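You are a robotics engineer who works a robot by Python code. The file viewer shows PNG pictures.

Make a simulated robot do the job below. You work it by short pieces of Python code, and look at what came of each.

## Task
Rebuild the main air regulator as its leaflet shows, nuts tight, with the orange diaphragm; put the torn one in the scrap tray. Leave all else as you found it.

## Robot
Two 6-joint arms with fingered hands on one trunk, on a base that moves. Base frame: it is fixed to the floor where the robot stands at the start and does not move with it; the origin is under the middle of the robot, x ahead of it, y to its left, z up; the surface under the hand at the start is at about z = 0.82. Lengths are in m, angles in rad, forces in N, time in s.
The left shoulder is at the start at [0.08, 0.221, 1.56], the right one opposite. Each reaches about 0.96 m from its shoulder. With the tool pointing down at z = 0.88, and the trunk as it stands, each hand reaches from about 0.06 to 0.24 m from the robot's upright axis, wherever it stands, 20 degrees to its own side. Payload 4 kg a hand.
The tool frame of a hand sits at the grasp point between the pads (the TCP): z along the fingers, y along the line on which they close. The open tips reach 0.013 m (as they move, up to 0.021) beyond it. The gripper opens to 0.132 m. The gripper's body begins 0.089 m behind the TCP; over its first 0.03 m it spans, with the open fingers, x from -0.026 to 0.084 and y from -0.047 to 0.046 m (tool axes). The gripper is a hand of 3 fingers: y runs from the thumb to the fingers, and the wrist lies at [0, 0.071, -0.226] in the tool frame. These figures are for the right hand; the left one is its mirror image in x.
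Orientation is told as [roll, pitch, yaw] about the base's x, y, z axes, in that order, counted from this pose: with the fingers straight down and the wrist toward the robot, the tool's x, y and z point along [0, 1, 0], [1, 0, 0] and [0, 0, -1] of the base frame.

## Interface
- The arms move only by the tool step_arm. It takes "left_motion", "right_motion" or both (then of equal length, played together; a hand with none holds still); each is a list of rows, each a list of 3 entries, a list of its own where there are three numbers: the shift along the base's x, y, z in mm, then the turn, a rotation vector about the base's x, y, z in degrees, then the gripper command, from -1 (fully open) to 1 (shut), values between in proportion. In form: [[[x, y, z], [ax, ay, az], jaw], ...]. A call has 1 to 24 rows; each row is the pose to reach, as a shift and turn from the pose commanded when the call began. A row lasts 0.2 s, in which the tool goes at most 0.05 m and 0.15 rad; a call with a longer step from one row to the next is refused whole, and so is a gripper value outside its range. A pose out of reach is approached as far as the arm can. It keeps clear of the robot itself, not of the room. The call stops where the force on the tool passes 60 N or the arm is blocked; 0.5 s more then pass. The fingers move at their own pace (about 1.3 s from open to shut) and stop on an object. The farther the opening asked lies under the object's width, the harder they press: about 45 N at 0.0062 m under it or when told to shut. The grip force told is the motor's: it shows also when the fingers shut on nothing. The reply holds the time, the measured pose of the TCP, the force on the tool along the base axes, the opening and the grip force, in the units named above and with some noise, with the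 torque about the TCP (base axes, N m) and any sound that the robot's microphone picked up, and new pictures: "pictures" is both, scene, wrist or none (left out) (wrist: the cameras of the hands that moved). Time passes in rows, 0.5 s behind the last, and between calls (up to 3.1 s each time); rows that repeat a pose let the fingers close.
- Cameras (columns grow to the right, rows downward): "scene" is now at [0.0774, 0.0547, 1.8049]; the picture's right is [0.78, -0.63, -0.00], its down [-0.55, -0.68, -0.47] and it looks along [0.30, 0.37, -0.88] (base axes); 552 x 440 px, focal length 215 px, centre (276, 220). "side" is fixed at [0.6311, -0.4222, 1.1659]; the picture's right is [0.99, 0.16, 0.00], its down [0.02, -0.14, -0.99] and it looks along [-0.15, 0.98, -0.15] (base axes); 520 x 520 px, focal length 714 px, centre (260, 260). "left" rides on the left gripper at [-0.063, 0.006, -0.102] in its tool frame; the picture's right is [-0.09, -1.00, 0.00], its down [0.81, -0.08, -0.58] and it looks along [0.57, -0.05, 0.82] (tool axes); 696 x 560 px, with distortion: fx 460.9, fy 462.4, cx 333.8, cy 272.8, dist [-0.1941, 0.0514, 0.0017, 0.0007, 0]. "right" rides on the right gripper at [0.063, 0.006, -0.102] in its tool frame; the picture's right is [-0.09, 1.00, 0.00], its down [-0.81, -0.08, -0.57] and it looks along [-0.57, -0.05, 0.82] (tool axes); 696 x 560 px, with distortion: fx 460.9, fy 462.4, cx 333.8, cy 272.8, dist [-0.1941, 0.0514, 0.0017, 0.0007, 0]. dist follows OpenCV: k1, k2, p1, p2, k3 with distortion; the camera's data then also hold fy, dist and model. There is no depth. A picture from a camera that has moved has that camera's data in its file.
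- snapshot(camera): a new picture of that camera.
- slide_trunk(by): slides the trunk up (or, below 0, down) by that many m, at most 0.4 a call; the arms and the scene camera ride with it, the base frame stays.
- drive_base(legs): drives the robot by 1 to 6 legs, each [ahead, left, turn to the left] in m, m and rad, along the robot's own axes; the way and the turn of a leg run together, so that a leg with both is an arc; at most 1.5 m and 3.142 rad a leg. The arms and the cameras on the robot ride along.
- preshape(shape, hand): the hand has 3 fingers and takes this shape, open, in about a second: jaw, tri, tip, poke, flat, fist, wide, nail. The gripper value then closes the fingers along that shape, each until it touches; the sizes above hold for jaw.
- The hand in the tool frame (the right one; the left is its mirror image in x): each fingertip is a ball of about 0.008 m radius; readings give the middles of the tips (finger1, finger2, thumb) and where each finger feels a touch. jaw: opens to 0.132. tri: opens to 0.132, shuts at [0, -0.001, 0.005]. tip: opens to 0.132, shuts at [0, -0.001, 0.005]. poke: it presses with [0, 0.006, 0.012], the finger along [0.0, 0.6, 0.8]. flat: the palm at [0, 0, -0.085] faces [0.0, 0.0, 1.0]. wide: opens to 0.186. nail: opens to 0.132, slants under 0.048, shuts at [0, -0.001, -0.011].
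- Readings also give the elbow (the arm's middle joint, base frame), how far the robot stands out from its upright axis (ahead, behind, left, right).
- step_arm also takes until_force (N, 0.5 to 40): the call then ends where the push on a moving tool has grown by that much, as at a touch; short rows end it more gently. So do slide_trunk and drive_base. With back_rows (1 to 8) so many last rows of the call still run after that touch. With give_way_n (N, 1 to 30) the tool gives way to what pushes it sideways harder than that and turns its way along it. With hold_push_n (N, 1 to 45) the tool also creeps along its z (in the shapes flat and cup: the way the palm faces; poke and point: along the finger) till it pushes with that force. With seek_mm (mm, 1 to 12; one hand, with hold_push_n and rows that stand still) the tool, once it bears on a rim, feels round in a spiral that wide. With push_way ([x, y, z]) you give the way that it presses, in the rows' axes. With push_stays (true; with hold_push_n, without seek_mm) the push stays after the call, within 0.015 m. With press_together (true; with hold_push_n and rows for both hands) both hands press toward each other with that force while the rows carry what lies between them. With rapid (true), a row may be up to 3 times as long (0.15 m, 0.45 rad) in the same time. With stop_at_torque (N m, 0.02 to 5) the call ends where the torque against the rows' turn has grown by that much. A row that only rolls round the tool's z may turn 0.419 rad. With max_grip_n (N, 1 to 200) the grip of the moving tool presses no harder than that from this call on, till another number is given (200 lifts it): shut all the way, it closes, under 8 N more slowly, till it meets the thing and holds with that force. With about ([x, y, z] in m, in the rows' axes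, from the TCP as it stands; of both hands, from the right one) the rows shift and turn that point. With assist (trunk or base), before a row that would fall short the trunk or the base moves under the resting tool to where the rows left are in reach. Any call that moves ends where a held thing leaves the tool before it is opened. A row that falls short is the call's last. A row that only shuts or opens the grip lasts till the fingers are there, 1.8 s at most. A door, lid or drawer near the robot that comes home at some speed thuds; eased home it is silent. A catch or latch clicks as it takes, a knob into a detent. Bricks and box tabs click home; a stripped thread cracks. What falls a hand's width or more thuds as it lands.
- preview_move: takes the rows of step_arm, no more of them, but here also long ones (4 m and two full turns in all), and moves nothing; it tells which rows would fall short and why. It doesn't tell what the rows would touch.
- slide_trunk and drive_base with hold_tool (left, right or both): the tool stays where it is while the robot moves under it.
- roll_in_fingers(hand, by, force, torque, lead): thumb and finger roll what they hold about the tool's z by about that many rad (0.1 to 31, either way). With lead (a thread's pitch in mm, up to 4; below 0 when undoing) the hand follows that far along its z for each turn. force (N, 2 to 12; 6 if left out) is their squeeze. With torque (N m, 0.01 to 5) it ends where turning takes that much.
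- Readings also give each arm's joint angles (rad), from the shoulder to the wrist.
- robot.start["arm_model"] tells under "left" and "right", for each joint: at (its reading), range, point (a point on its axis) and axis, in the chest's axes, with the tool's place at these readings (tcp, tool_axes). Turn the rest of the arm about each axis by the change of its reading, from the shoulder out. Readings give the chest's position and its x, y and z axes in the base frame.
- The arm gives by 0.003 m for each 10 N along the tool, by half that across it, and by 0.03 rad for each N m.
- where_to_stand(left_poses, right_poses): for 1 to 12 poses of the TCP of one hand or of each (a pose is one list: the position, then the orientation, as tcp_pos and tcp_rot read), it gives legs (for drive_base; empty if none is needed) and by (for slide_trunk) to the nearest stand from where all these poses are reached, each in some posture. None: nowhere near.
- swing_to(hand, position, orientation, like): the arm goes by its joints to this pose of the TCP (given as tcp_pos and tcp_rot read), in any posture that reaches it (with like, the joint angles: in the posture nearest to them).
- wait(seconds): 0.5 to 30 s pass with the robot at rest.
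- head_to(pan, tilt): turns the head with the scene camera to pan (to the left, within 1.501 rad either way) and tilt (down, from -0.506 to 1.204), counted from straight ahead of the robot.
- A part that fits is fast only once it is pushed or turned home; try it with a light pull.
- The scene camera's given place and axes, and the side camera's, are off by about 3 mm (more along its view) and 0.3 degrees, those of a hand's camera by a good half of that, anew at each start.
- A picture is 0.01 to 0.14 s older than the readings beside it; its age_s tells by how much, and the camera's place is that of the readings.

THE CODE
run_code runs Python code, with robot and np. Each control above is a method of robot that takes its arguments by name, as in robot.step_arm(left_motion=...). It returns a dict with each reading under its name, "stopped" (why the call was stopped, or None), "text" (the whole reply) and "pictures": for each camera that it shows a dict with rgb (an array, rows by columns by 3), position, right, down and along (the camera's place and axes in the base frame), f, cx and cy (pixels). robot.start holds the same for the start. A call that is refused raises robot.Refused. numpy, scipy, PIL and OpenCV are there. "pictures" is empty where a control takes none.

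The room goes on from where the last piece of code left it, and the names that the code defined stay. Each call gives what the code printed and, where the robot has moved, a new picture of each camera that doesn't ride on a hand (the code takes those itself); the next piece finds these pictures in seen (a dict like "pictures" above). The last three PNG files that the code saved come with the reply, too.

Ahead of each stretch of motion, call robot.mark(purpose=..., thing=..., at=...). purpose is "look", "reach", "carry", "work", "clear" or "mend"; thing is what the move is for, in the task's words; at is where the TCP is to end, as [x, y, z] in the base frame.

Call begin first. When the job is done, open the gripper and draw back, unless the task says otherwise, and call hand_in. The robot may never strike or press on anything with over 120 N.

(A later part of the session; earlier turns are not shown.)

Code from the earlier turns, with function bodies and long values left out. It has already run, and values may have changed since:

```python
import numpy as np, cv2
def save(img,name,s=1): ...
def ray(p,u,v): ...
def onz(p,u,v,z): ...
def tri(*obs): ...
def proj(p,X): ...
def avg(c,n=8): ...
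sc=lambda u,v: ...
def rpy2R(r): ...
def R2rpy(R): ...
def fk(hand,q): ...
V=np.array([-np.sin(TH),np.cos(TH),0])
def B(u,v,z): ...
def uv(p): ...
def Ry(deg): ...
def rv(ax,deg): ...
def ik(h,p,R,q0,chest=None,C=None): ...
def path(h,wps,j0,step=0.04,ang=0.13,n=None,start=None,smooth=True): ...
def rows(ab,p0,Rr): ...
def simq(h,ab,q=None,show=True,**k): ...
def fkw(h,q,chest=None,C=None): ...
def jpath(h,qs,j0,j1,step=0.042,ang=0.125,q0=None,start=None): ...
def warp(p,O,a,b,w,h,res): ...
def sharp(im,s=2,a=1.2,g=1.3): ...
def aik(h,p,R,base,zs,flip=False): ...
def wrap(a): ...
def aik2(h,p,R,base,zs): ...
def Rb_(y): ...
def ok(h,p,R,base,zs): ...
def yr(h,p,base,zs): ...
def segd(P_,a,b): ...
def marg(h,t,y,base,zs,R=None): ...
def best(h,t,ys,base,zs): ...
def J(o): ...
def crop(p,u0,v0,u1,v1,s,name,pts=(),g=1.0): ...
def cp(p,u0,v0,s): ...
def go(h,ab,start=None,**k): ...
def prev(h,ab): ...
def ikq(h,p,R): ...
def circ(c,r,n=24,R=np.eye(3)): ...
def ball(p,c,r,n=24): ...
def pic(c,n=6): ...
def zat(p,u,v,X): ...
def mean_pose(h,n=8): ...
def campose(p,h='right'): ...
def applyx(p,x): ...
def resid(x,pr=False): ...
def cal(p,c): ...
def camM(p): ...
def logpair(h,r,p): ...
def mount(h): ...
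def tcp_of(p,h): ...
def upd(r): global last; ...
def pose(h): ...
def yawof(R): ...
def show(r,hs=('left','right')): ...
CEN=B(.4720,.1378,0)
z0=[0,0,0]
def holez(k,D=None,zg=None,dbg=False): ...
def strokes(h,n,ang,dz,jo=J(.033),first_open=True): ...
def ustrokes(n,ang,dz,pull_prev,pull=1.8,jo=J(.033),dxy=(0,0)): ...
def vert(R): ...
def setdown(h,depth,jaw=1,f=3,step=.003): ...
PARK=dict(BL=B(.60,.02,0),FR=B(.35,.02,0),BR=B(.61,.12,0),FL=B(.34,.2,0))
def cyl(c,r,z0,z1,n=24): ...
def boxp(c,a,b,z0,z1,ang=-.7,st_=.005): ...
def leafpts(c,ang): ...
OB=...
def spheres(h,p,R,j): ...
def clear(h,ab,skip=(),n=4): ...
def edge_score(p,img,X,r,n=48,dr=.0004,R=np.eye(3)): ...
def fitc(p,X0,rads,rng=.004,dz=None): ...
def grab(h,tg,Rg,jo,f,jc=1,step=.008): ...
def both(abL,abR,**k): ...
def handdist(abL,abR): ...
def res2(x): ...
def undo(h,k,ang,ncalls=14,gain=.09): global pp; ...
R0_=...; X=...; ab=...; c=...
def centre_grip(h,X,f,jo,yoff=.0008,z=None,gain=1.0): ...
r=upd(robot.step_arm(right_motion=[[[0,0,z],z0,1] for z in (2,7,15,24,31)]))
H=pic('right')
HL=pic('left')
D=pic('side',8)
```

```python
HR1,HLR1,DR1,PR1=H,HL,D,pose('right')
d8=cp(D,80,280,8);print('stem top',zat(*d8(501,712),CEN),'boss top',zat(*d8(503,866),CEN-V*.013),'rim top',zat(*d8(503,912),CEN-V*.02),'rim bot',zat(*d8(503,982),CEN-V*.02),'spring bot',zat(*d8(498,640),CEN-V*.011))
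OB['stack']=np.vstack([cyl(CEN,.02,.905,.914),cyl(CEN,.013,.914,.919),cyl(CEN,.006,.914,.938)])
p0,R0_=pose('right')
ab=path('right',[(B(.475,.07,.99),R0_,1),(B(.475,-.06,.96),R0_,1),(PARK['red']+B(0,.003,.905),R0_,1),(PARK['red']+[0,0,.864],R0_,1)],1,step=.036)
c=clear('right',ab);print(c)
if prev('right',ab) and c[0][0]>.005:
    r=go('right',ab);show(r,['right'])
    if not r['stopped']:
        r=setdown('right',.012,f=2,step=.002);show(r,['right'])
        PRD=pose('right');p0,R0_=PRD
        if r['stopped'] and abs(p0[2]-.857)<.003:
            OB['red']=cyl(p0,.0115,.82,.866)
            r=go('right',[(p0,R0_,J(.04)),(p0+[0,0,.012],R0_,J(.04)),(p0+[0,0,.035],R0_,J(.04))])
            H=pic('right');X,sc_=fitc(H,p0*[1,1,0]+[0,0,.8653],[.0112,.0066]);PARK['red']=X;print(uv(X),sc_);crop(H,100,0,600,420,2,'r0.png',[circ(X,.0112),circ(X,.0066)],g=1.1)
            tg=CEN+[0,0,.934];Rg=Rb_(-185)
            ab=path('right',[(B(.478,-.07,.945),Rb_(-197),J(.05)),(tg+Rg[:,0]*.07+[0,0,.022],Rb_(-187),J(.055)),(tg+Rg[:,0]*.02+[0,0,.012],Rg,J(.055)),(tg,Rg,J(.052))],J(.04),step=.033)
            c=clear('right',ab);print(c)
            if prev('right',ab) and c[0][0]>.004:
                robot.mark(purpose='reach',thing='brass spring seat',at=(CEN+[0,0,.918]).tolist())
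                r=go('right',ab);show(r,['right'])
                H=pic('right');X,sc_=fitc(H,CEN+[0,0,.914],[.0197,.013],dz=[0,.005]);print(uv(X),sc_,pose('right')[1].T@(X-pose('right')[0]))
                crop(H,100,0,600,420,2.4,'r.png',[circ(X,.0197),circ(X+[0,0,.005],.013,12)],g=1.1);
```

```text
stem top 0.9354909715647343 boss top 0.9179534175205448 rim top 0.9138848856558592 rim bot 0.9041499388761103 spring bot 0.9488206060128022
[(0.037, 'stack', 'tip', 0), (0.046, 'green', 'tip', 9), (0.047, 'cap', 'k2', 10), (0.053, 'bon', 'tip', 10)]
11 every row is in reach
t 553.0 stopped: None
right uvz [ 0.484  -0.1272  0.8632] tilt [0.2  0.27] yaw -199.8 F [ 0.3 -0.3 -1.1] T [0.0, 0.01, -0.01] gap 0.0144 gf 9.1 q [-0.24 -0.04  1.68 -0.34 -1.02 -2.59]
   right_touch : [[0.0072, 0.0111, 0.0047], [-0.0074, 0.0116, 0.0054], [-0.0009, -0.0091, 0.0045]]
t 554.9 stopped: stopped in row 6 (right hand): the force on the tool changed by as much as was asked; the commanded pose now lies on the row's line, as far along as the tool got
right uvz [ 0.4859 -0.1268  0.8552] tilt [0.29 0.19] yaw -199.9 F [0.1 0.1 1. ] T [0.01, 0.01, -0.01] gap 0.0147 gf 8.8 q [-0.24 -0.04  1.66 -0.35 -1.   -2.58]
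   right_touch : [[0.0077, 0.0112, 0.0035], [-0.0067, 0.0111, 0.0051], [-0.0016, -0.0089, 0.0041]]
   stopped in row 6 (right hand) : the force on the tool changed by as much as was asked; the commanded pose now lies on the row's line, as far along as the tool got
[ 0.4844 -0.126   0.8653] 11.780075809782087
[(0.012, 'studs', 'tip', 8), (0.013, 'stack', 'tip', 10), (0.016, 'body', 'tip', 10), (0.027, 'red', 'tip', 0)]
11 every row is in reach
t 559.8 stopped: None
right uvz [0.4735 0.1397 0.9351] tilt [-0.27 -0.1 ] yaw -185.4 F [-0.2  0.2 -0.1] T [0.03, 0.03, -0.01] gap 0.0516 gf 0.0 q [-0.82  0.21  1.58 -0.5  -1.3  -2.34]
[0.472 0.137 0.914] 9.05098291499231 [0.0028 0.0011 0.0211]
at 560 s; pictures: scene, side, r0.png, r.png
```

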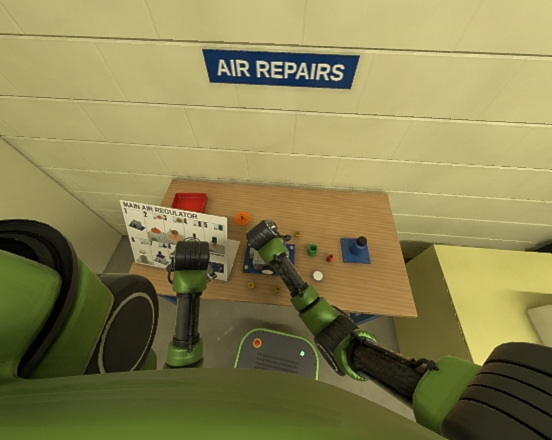

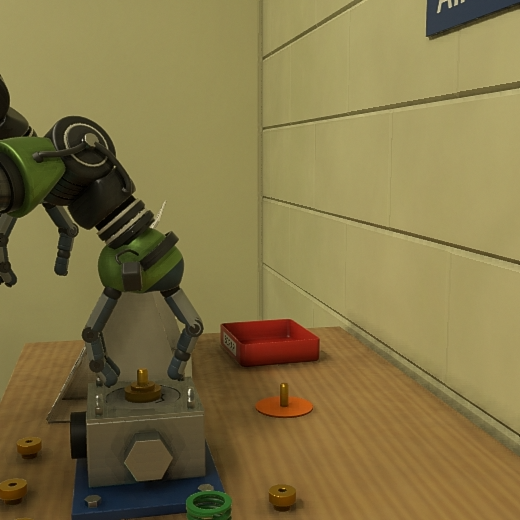

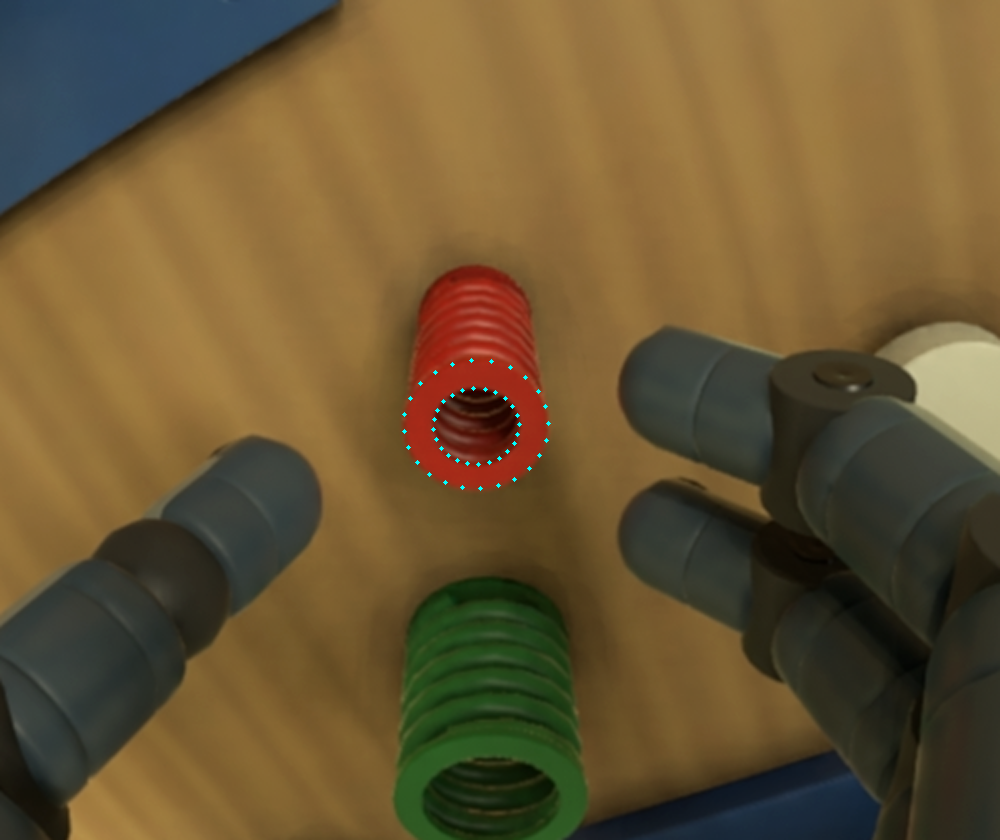

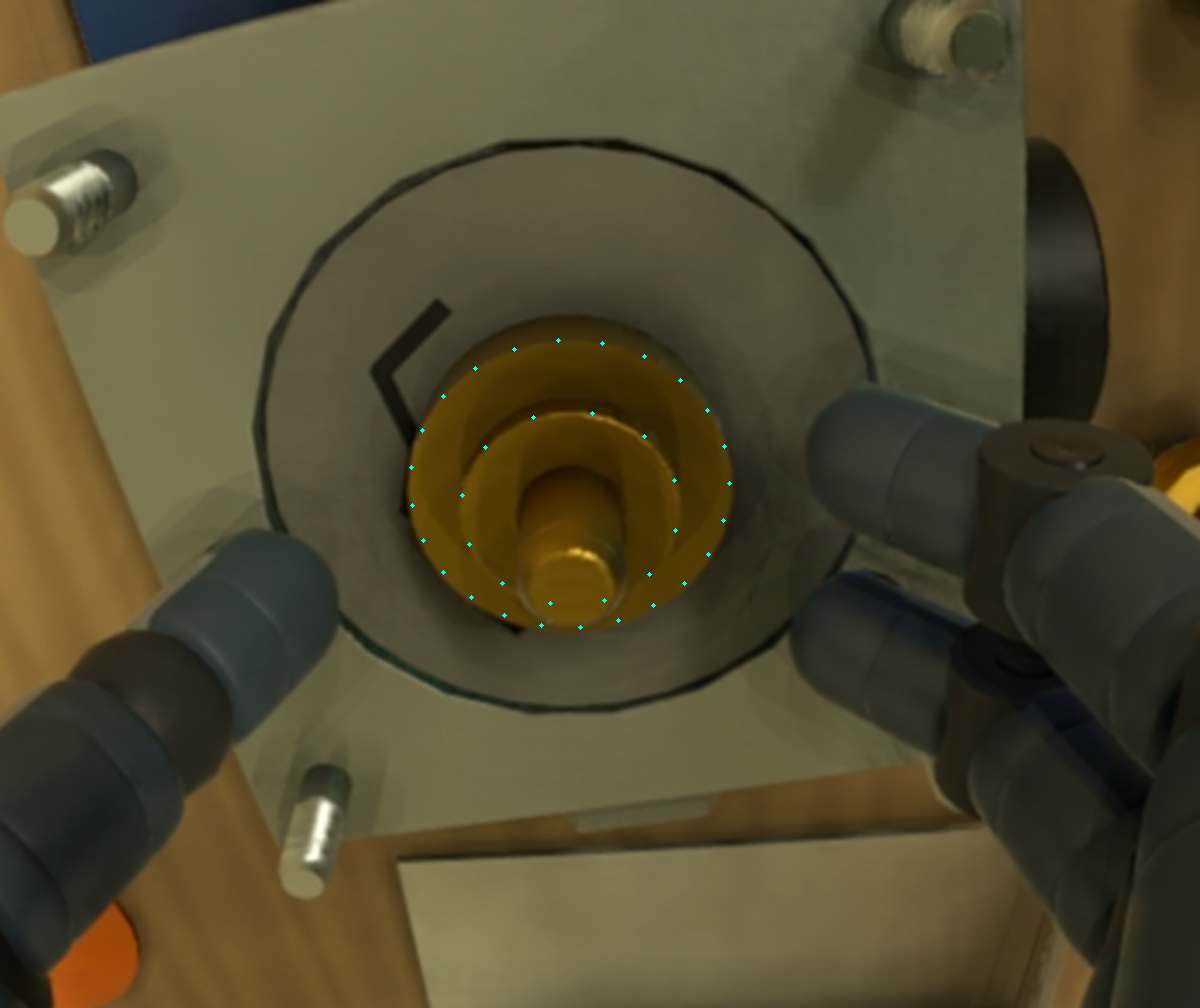

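```python
p0,R0_=pose('right');t=X*[1,1,0]
ab=[(t+[0,0,z],Rg,J(.047)) for z in (.928,.923,.920,.918,.916,.9145)]
r=go('right',ab,until_force=2);show(r,['right'])
D=pic('side',8);H=pic('right');X,sc_=fitc(H,CEN+[0,0,.914],[.0197,.013],dz=[0,.005]);print(uv(X),sc_,pose('right')[1].T@(X-pose('right')[0]))
crop(D,80,330,210,420,9,'d.png',g=1.4);crop(H,100,0,600,420,2,'r.png',[circ(X,.0197),circ(X+[0,0,.005],.013,12)],g=1.1);
```

```text
t 561.5 stopped: stopped in row 5 (right hand): the force on the tool changed by as much as was asked; the commanded pose now lies on the row's line, as far along as the tool got
right uvz [0.4703 0.1365 0.9196] tilt [ 0.13 -0.15] yaw -184.9 F [ 0.8 -0.4  1.5] T [0.0, 0.03, 0.02] gap 0.0468 gf 0.0 q [-0.82  0.19  1.57 -0.5  -1.26 -2.33]
   right_touch : [[0.0102, 0.0319, 0.0156], None, None]
   stopped in row 5 (right hand) : the force on the tool changed by as much as was asked; the commanded pose now lies on the row's line, as far along as the tool got
[0.4715 0.1377 0.914 ] 8.83733477069677 [-0.0013 -0.0011  0.0056]
at 562 s; pictures: scene, side, d.png, r.png
```

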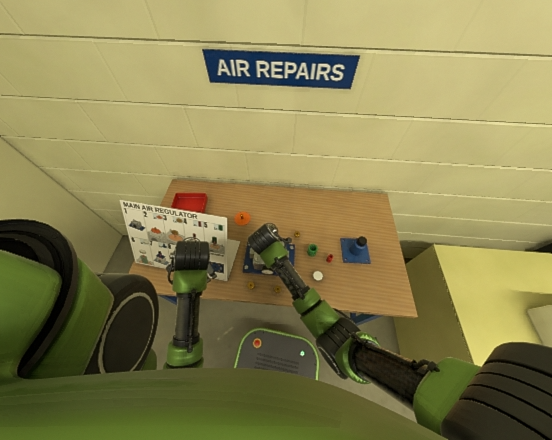

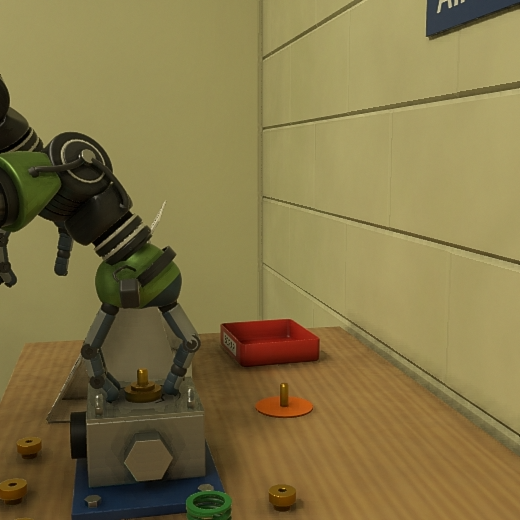

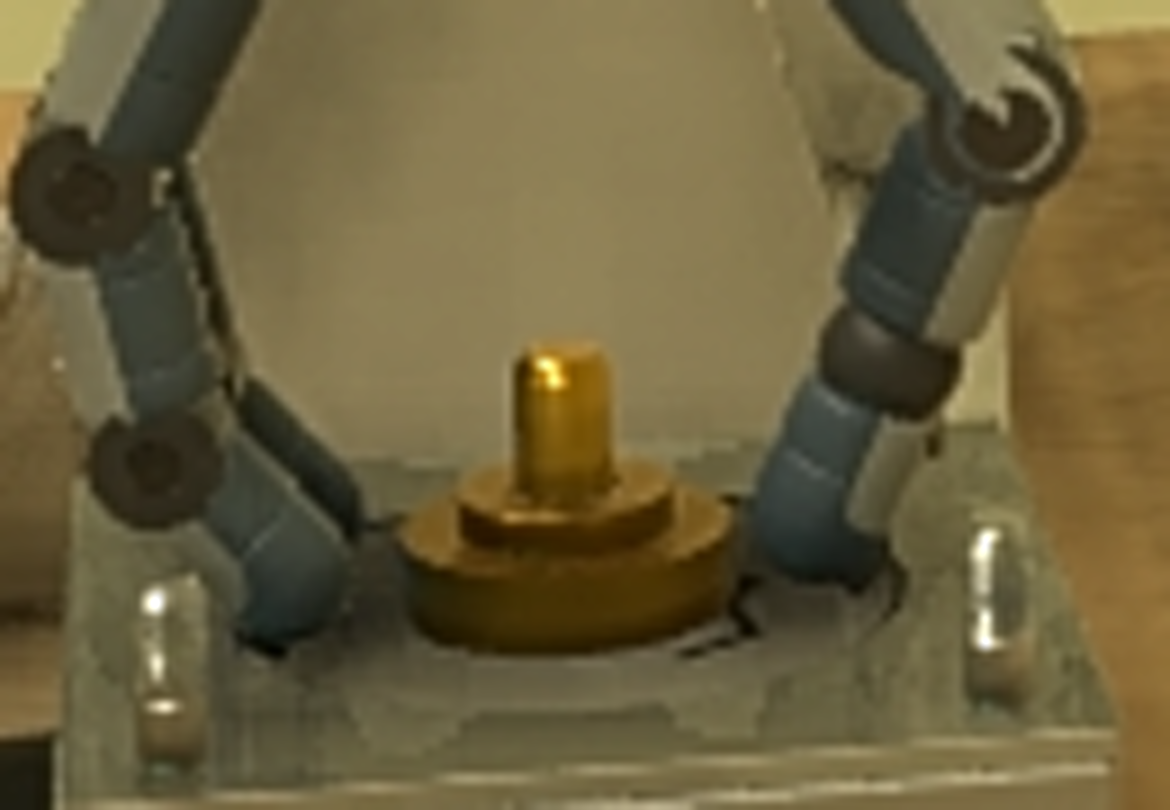

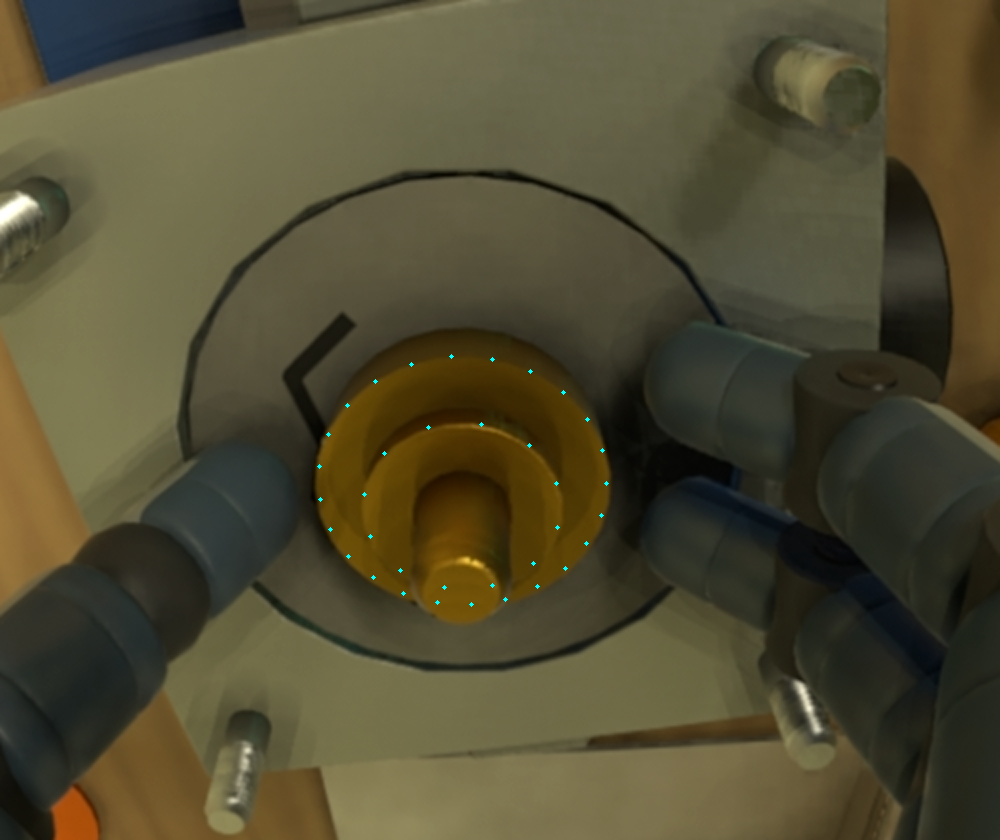

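```python
p0,R0_=pose('right');dp=((X-p0)*700).round(2);dp[2]=0.3;dp=dp.tolist()
r=upd(robot.step_arm(right_motion=[[dp,z0,J(.043)],[dp,z0,1]],max_grip_n=12));show(r,['right']);print(r['right_fingertips'])
PS0=pose('right');HS0=pic('right');D0_=pic('side',6)
PARK['seat']=B(.385,-.15,0)
robot.mark(purpose='carry',thing='brass spring seat',at=(PARK['seat']+[0,0,.836]).tolist())
r=upd(robot.step_arm(right_motion=[[[0,0,z],z0,1] for z in (1.5,4,8,12)]));show(r,['right'])
H=pic('right');D=pic('side',8)
crop(H,100,0,600,420,2,'r.png',g=1.1);crop(D,80,320,210,420,9,'d.png',g=1.4);
```

```text
t 562.9 stopped: None
right uvz [0.471  0.1375 0.919 ] tilt [ 0.22 -0.13] yaw -184.8 F [-0.4  0.1  0.1] T [0.01, -0.01, 0.02] gap 0.0334 gf 8.5 q [-0.82  0.19  1.56 -0.5  -1.26 -2.33]
   right_touch : [[0.0065, 0.0166, 0.0051], [-0.0083, 0.0159, 0.0055], [-0.0001, -0.0213, 0.0046]]
[[0.0117, 0.0208, 0.0048], [-0.0119, 0.0217, 0.0053], [0.0003, -0.0283, 0.0031]]
t 564.6 stopped: stopped in row 4 (right hand): the held thing left the tool; the commanded pose is now the measured one
right uvz [0.4719 0.1383 0.9314] tilt [ 0.28 -0.11] yaw -184.9 F [-0.7  0.4 -0.4] T [-0.01, -0.01, 0.02] gap 0.0142 gf 0.1 q [-0.82  0.2   1.6  -0.5  -1.29 -2.34]
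   stopped in row 4 (right hand) : the held thing left the tool; the commanded pose is now the measured one
at 565 s; pictures: scene, side, r.png, d.png
```

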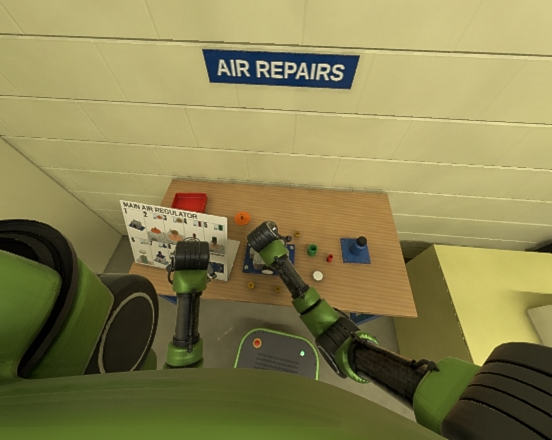

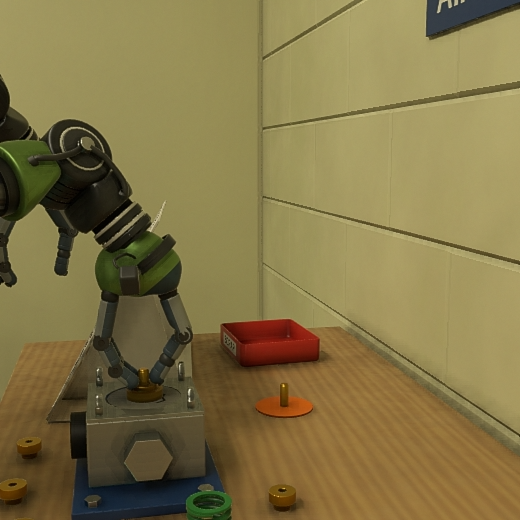

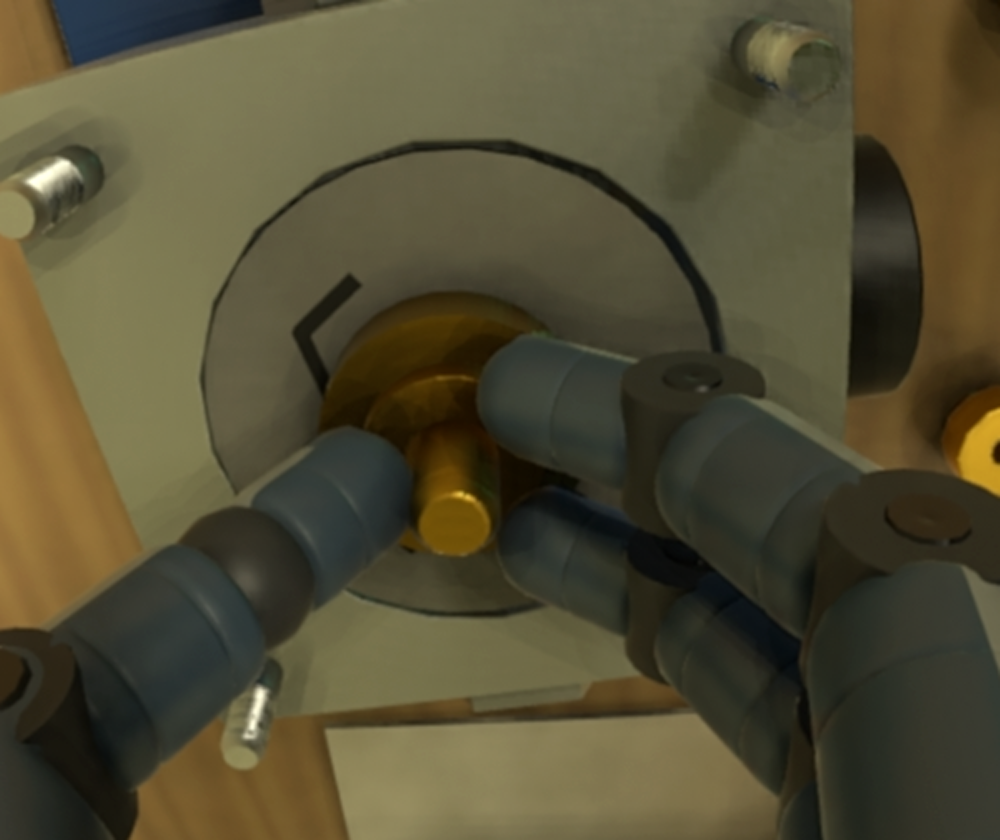

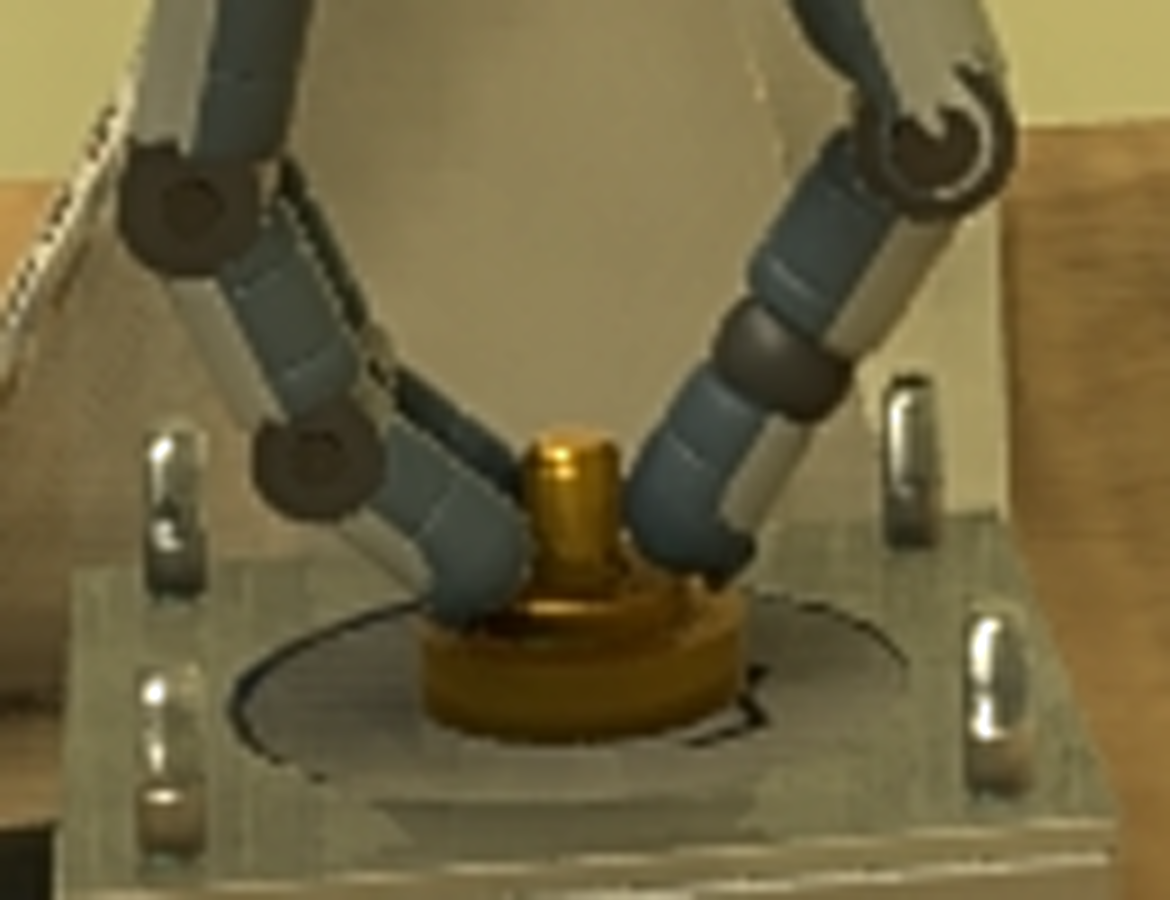

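```python
robot.mark(purpose='mend',thing='brass spring seat',at=(CEN+[0,0,.912]).tolist())
r=upd(robot.step_arm(right_motion=[[[0,0,3],z0,J(.05)],[[0,0,7],z0,J(.07)]]))
r=upd(robot.preshape(shape='nail',hand='right'));show(r,['right']);print(r['right_fingertips'])
r=upd(robot.step_arm(right_motion=[[z0,z0,J(.047)]]));show(r,['right']);print(r['right_fingertips'])
H=pic('right');D=pic('side',8)
X,sc_=fitc(H,CEN+[0,0,.914],[.0197,.013],dz=[0,.0045]);print(uv(X),sc_,pose('right')[1].T@(X-pose('right')[0]))
crop(H,100,0,600,420,2,'r.png',[circ(X,.0197)],g=1.1);crop(D,70,280,220,420,8,'d.png',g=1.4);
```

```text
t 566.8 stopped: None
right uvz [0.4714 0.1364 0.9385] tilt [ 0.27 -0.1 ] yaw -184.9 F [-0.1  0.7  0.9] T [0.03, 0.06, 0.01] gap 0.1316 gf 0.1 q [-0.82  0.2   1.61 -0.49 -1.31 -2.35]
[[0.0117, 0.0744, 0.0061], [-0.0121, 0.0732, 0.0045], [0.0002, -0.0749, 0.004]]
t 569.4 stopped: None
right uvz [0.4714 0.1364 0.9385] tilt [ 0.27 -0.11] yaw -184.9 F [ 0.6 -0.4  0.4] T [-0.01, 0.0, 0.0] gap 0.0462 gf 0.0 q [-0.82  0.2   1.61 -0.49 -1.31 -2.35]
   left_mean force : [0.07, 0.01, 0.08]
   right_mean force : [0.03, 0.2, -0.3]
[[0.0118, 0.0309, -0.0114], [-0.0122, 0.0307, -0.0104], [-0.0006, -0.0329, -0.0119]]
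[0.4741 0.1373 0.914 ] 9.248713537668262 [-0.0011 -0.0025  0.0245]
at 569 s; pictures: scene, side, r.png, d.png
```

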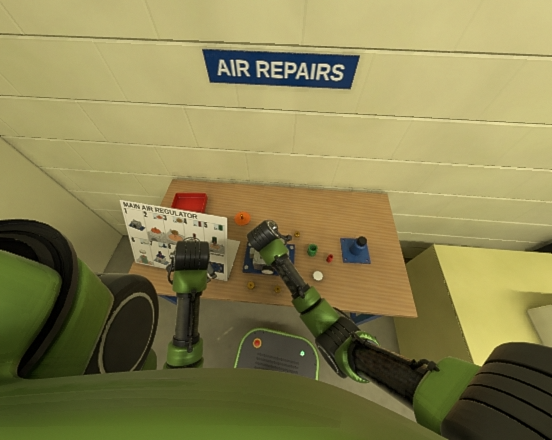

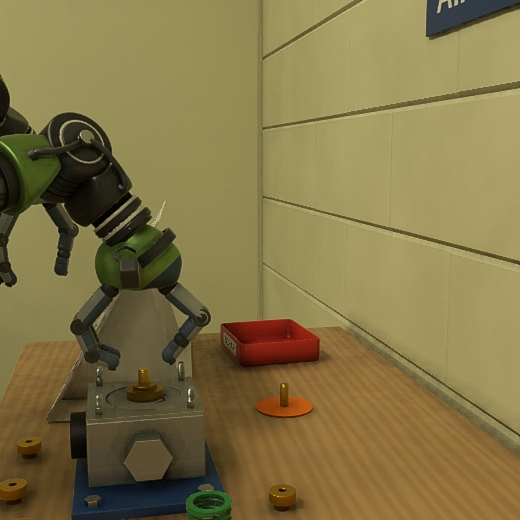

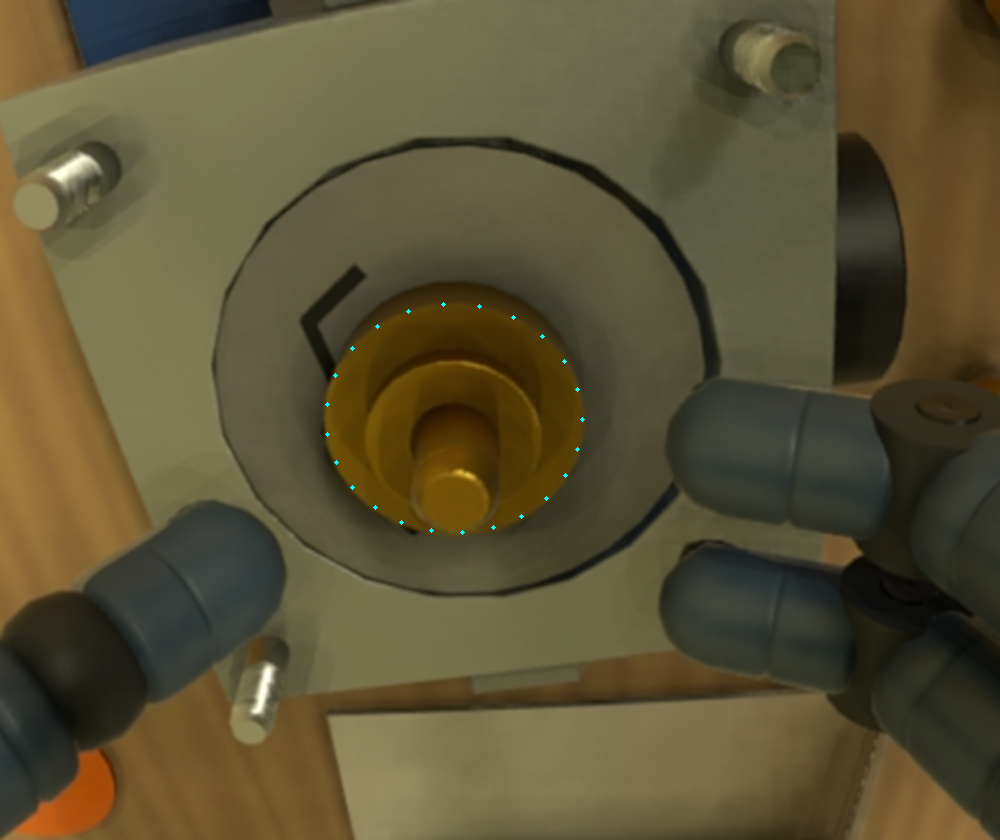

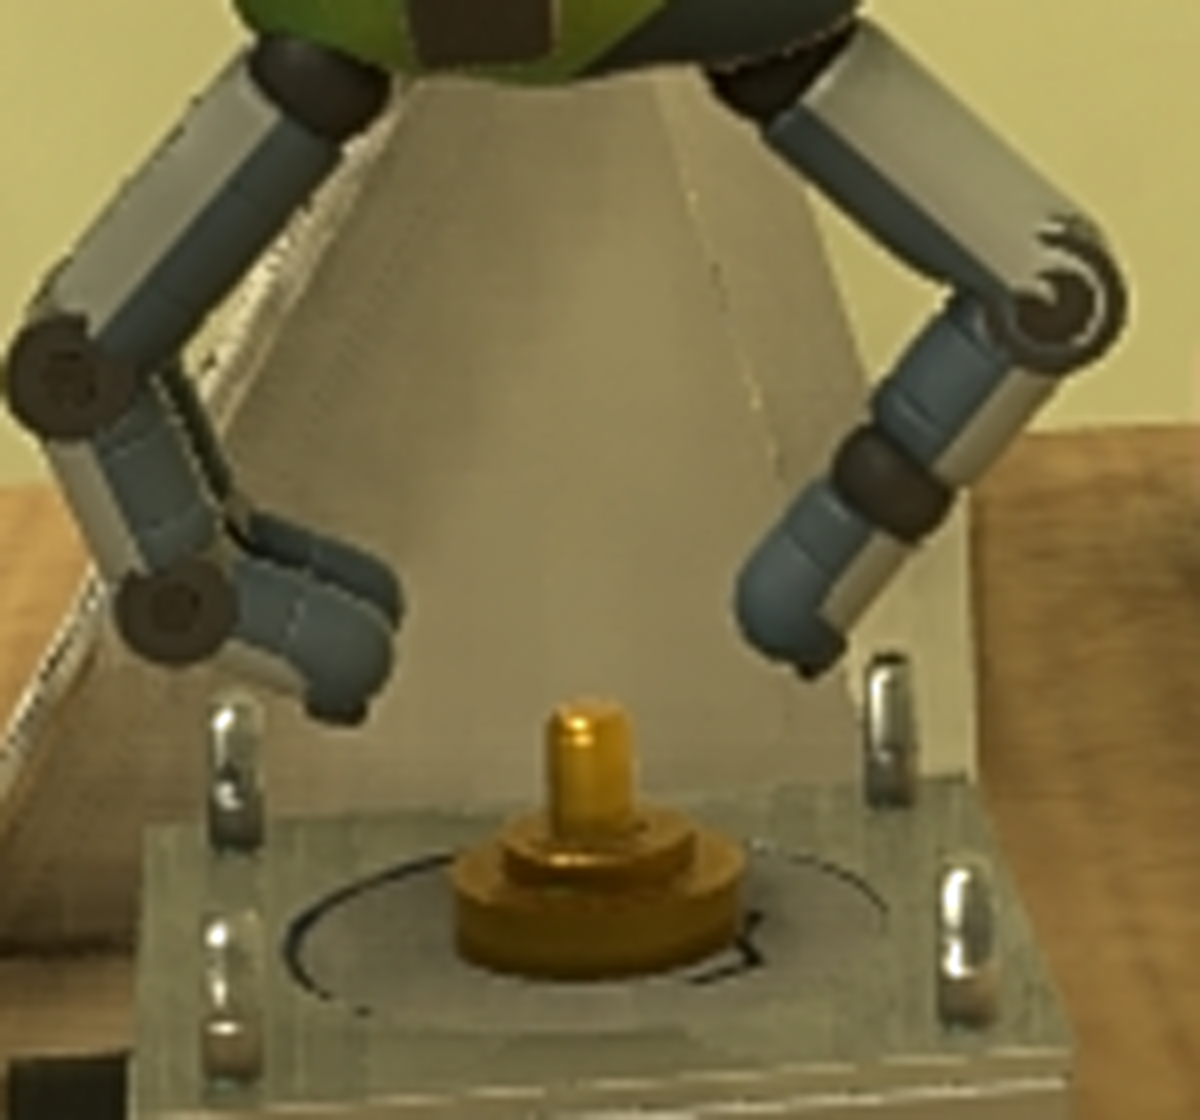

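```python
r=upd(robot.preshape(shape='jaw',hand='right'))
p0,R0_=pose('right');t=X*[1,1,0]+[0,0,.928]
r=go('right',[(p0,R0_,J(.05)),((p0+t)/2,R0_,J(.05)),(t,R0_,J(.05))]);show(r,['right']);print(r['right_fingertips'])
H=pic('right');D=pic('side',8)
X,sc_=fitc(H,CEN+[0,0,.914],[.0197,.013],dz=[0,.0045]);print(uv(X),sc_,pose('right')[1].T@(X-pose('right')[0]))
crop(H,100,0,600,420,2,'r.png',[circ(X,.0197)],g=1.1);crop(D,70,280,220,420,8,'d.png',g=1.4);
```

```text
t 572.8 stopped: None
right uvz [0.4737 0.1377 0.9272] tilt [ 0.21 -0.14] yaw -184.9 F [ 0.4 -0.5 -0.3] T [-0.03, -0.02, 0.02] gap 0.05 gf 0.1 q [-0.82  0.2   1.58 -0.5  -1.28 -2.34]
[[0.0124, 0.0337, 0.0049], [-0.0119, 0.0322, 0.0046], [0.0003, -0.0341, 0.0042]]
[0.474  0.1374 0.914 ] 9.857074693370459 [ 0.0003 -0.0003  0.0132]
at 573 s; pictures: scene, side, r.png, d.png
```

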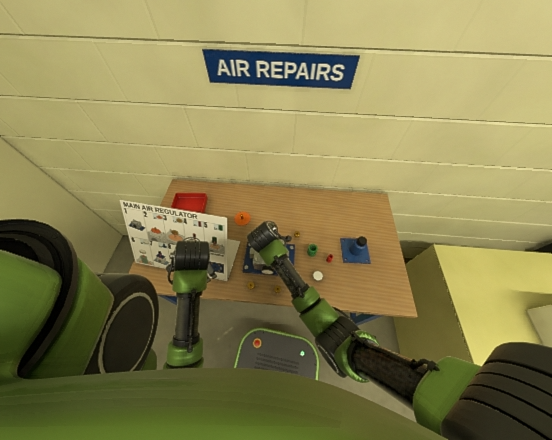

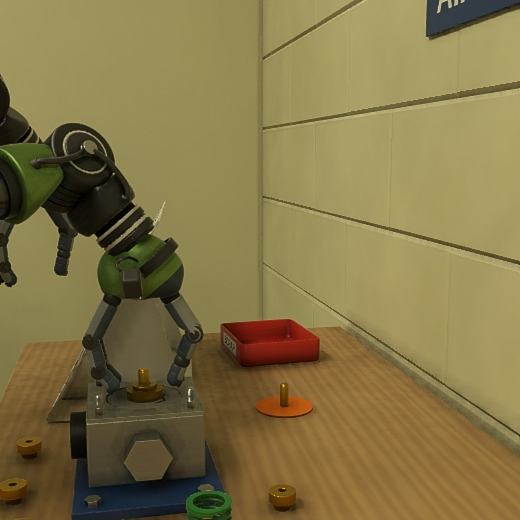

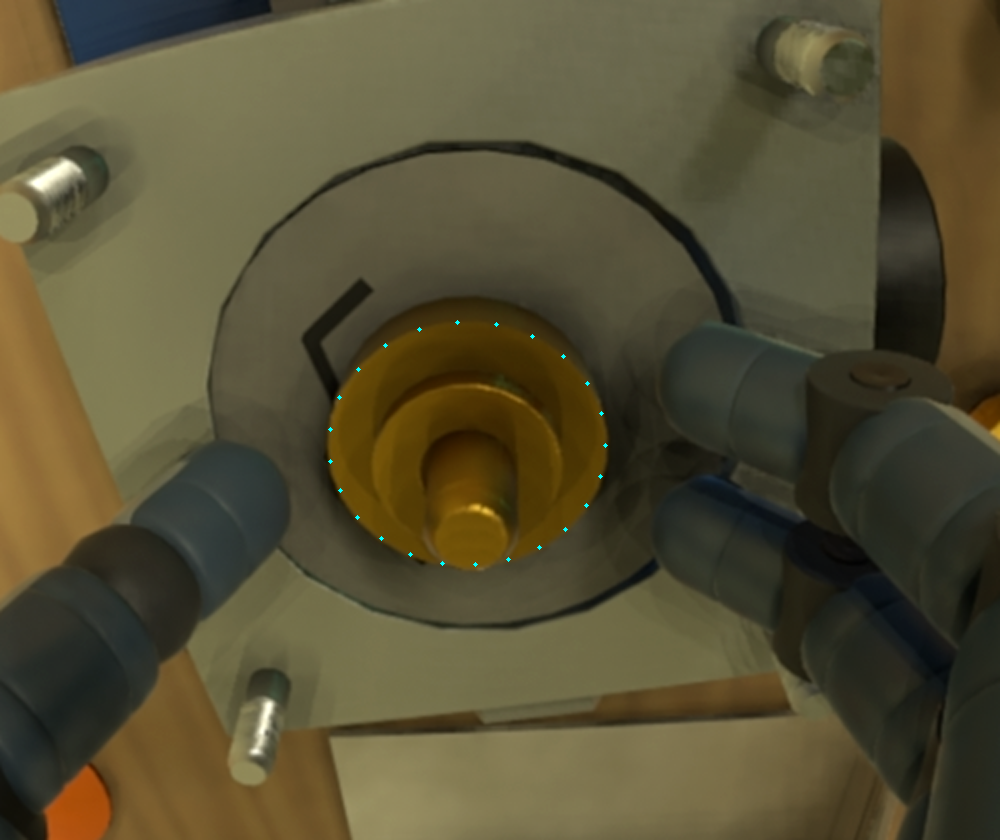

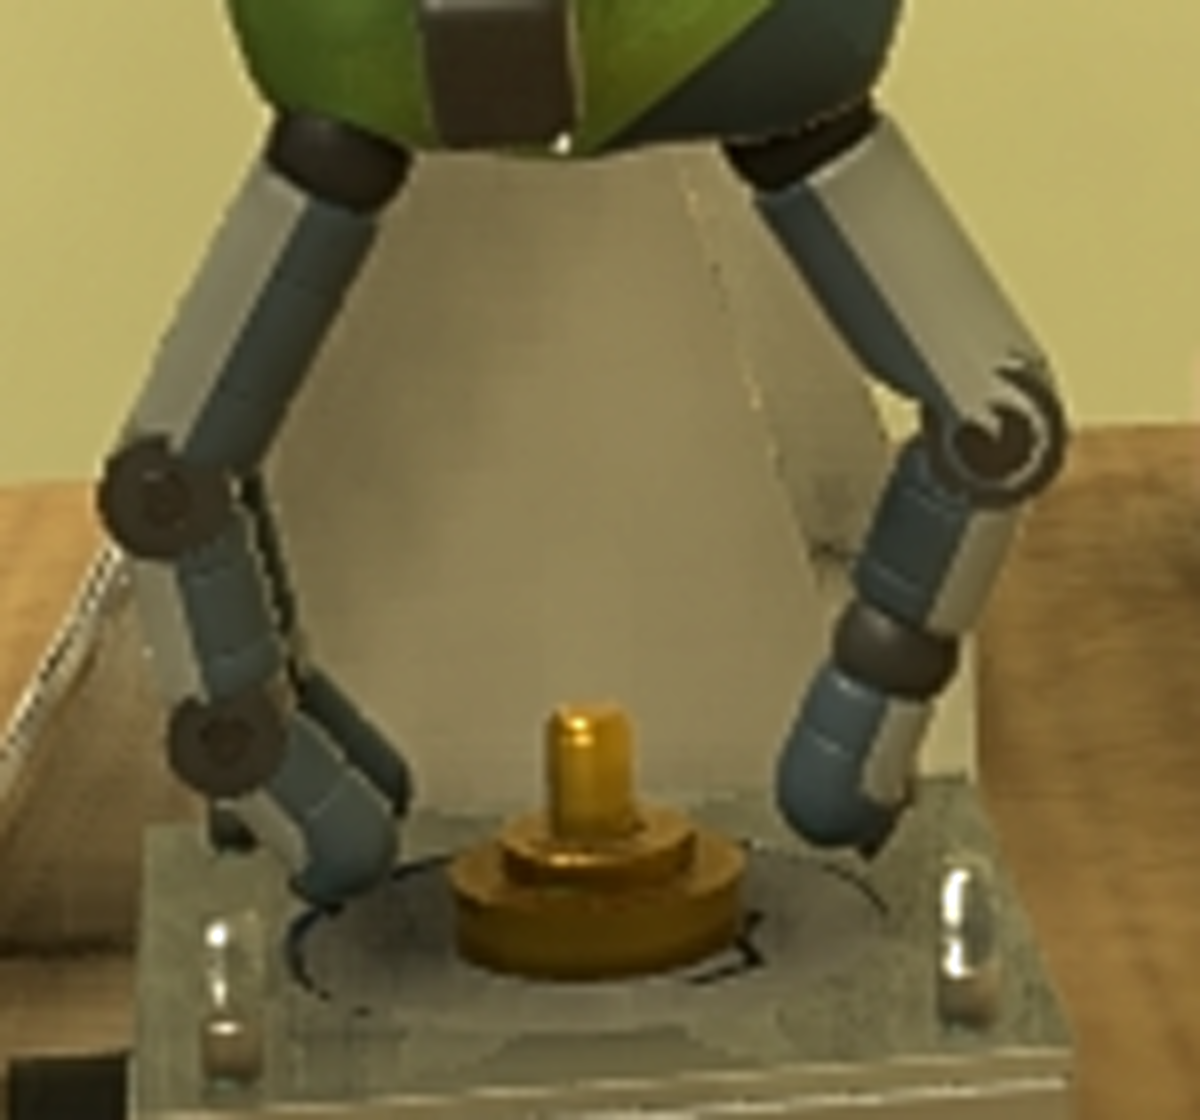

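```python
Rg=Rb_(-185);Rt=Rg@rv([1,0,0],-1.9);print('thumb z',(Rt@[0,-.028,.0035])[2],'finger z',(Rt@[0,.024,.005])[2])
t=X*[1,1,0]+Rg[:,1]*-.0003
r=go('right',[(t+[0,0,z],Rt,J(.046)) for z in (.923,.921,.919,.917,.915,.913)],until_force=5);show(r,['right'])
r=upd(robot.step_arm(right_motion=[[z0,z0,1],[z0,z0,1],[z0,z0,1]],max_grip_n=22));show(r,['right']);print(r['right_fingertips'])
H=pic('right');D=pic('side',8)
crop(H,100,0,600,420,2,'r.png',g=1.1);crop(D,90,350,200,420,11,'d.png',g=1.5);
```

```text
thumb z -0.004426420750674886 finger z -0.004201526798384155
t 574.6 stopped: stopped in row 6 (right hand): the force on the tool changed by as much as was asked; the commanded pose now lies on the row's line, as far along as the tool got
right uvz [0.475  0.1379 0.9191] tilt [-1.65  0.23] yaw -184.8 F [-0.5  0.3  2.4] T [0.02, -0.04, -0.04] gap 0.0453 gf 0.0 q [-0.8   0.22  1.54 -0.47 -1.27 -2.35]
   right_touch : [None, None, [0.0014, -0.0347, 0.0141]]
   stopped in row 6 (right hand) : the force on the tool changed by as much as was asked; the commanded pose now lies on the row's line, as far along as the tool got
t 576.2 stopped: None
right uvz [0.4748 0.138  0.9183] tilt [-1.74  0.23] yaw -184.9 F [ 0.1 -0.2  0.4] T [-0.03, 0.04, -0.04] gap 0.0319 gf 22.0 q [-0.8   0.22  1.54 -0.46 -1.27 -2.35]
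   left_mean force : [-0.09, 0.04, 0.04]
   right_mean force : [0.19, 0.27, 1.36]
   right_touch : [[0.0086, 0.0177, 0.0052], [-0.009, 0.0175, 0.005], [-0.0002, -0.0179, 0.0036]]
[[0.0123, 0.0219, 0.0046], [-0.0125, 0.022, 0.006], [-0.0001, -0.0243, 0.0018]]
at 576 s; pictures: scene, side, r.png, d.png
```

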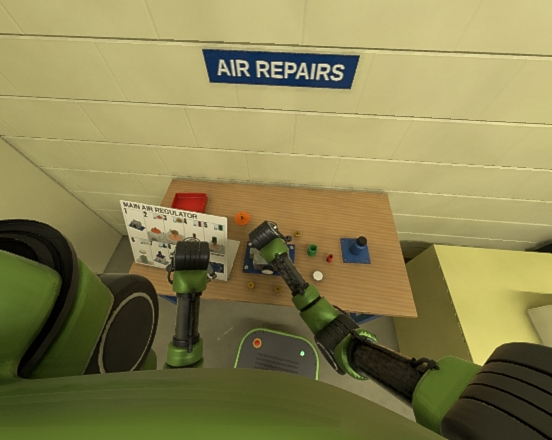

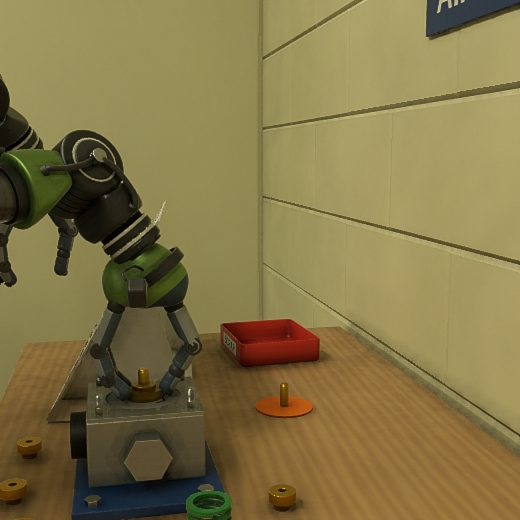

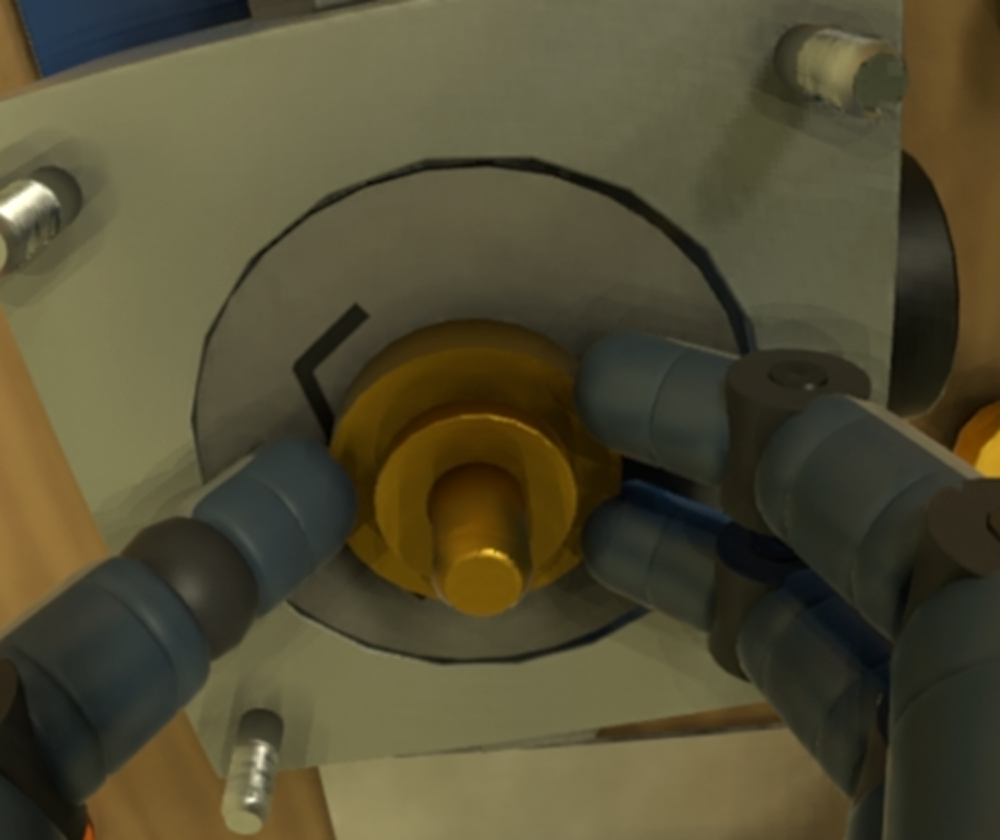

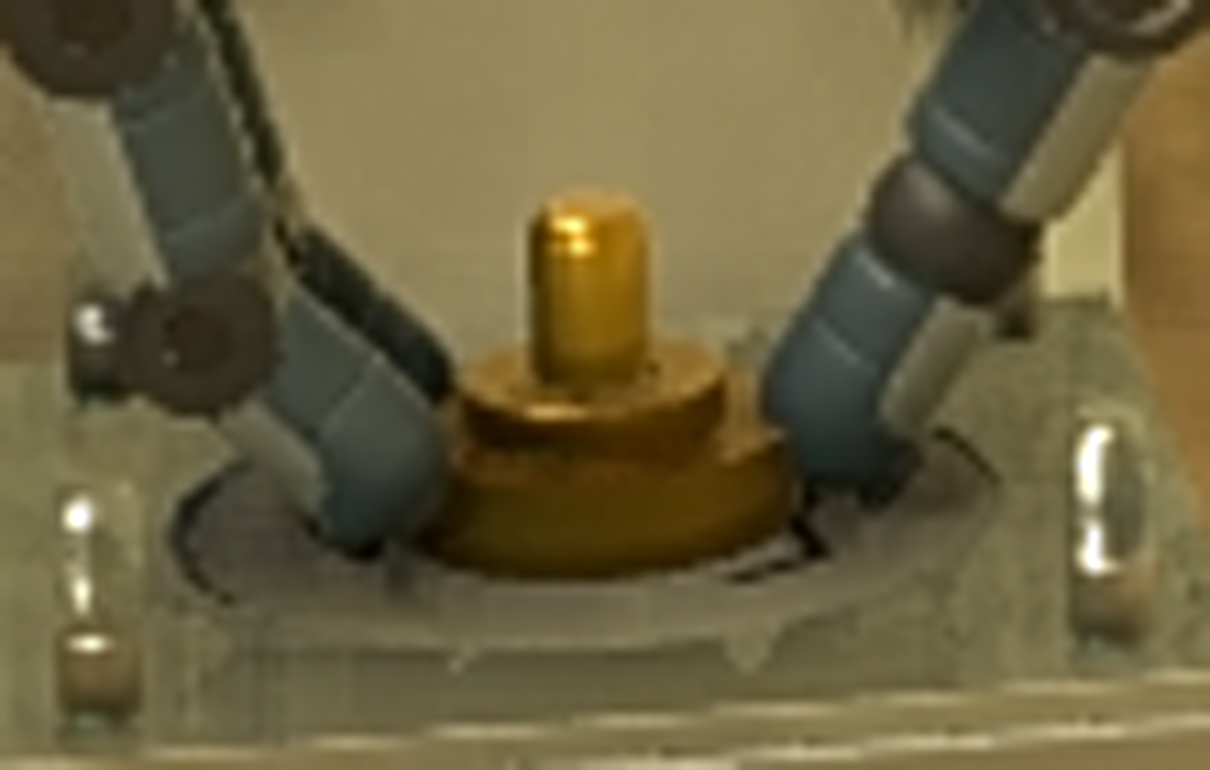

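```python
PS0=pose('right');HS0=H;DS1=D
robot.mark(purpose='carry',thing='brass spring seat',at=(PARK['seat']+[0,0,.836]).tolist())
r=upd(robot.step_arm(right_motion=[[[0,0,z],z0,1] for z in (.7,1.5,2.5,2.5,2.5)]));show(r,['right']);print(r['right_fingertips'])
H=pic('right');D=pic('side',8)
crop(H,100,0,600,420,2,'r.png',g=1.1);crop(D,90,350,200,420,11,'d.png',g=1.5);
```

```text
t 577.3 stopped: None
right uvz [0.4742 0.1393 0.9237] tilt [-1.48  0.42] yaw -184.9 F [-2.2  0.4  4.5] T [0.04, -0.02, -0.01] gap 0.0274 gf 22.3 q [-0.8   0.22  1.55 -0.46 -1.28 -2.35]
   left_mean force : [0.15, 0.2, 0.12]
   right_mean force : [-0.84, -0.93, 3.97]
   right_touch : [[0.0079, 0.0177, 0.012], [-0.0077, 0.0181, 0.0122], [0.0039, -0.0189, 0.0102]]
[[0.0117, 0.0202, 0.0045], [-0.0124, 0.019, 0.0053], [-0.0008, -0.0183, 0.0019]]
at 577 s; pictures: scene, side, r.png, d.png
```

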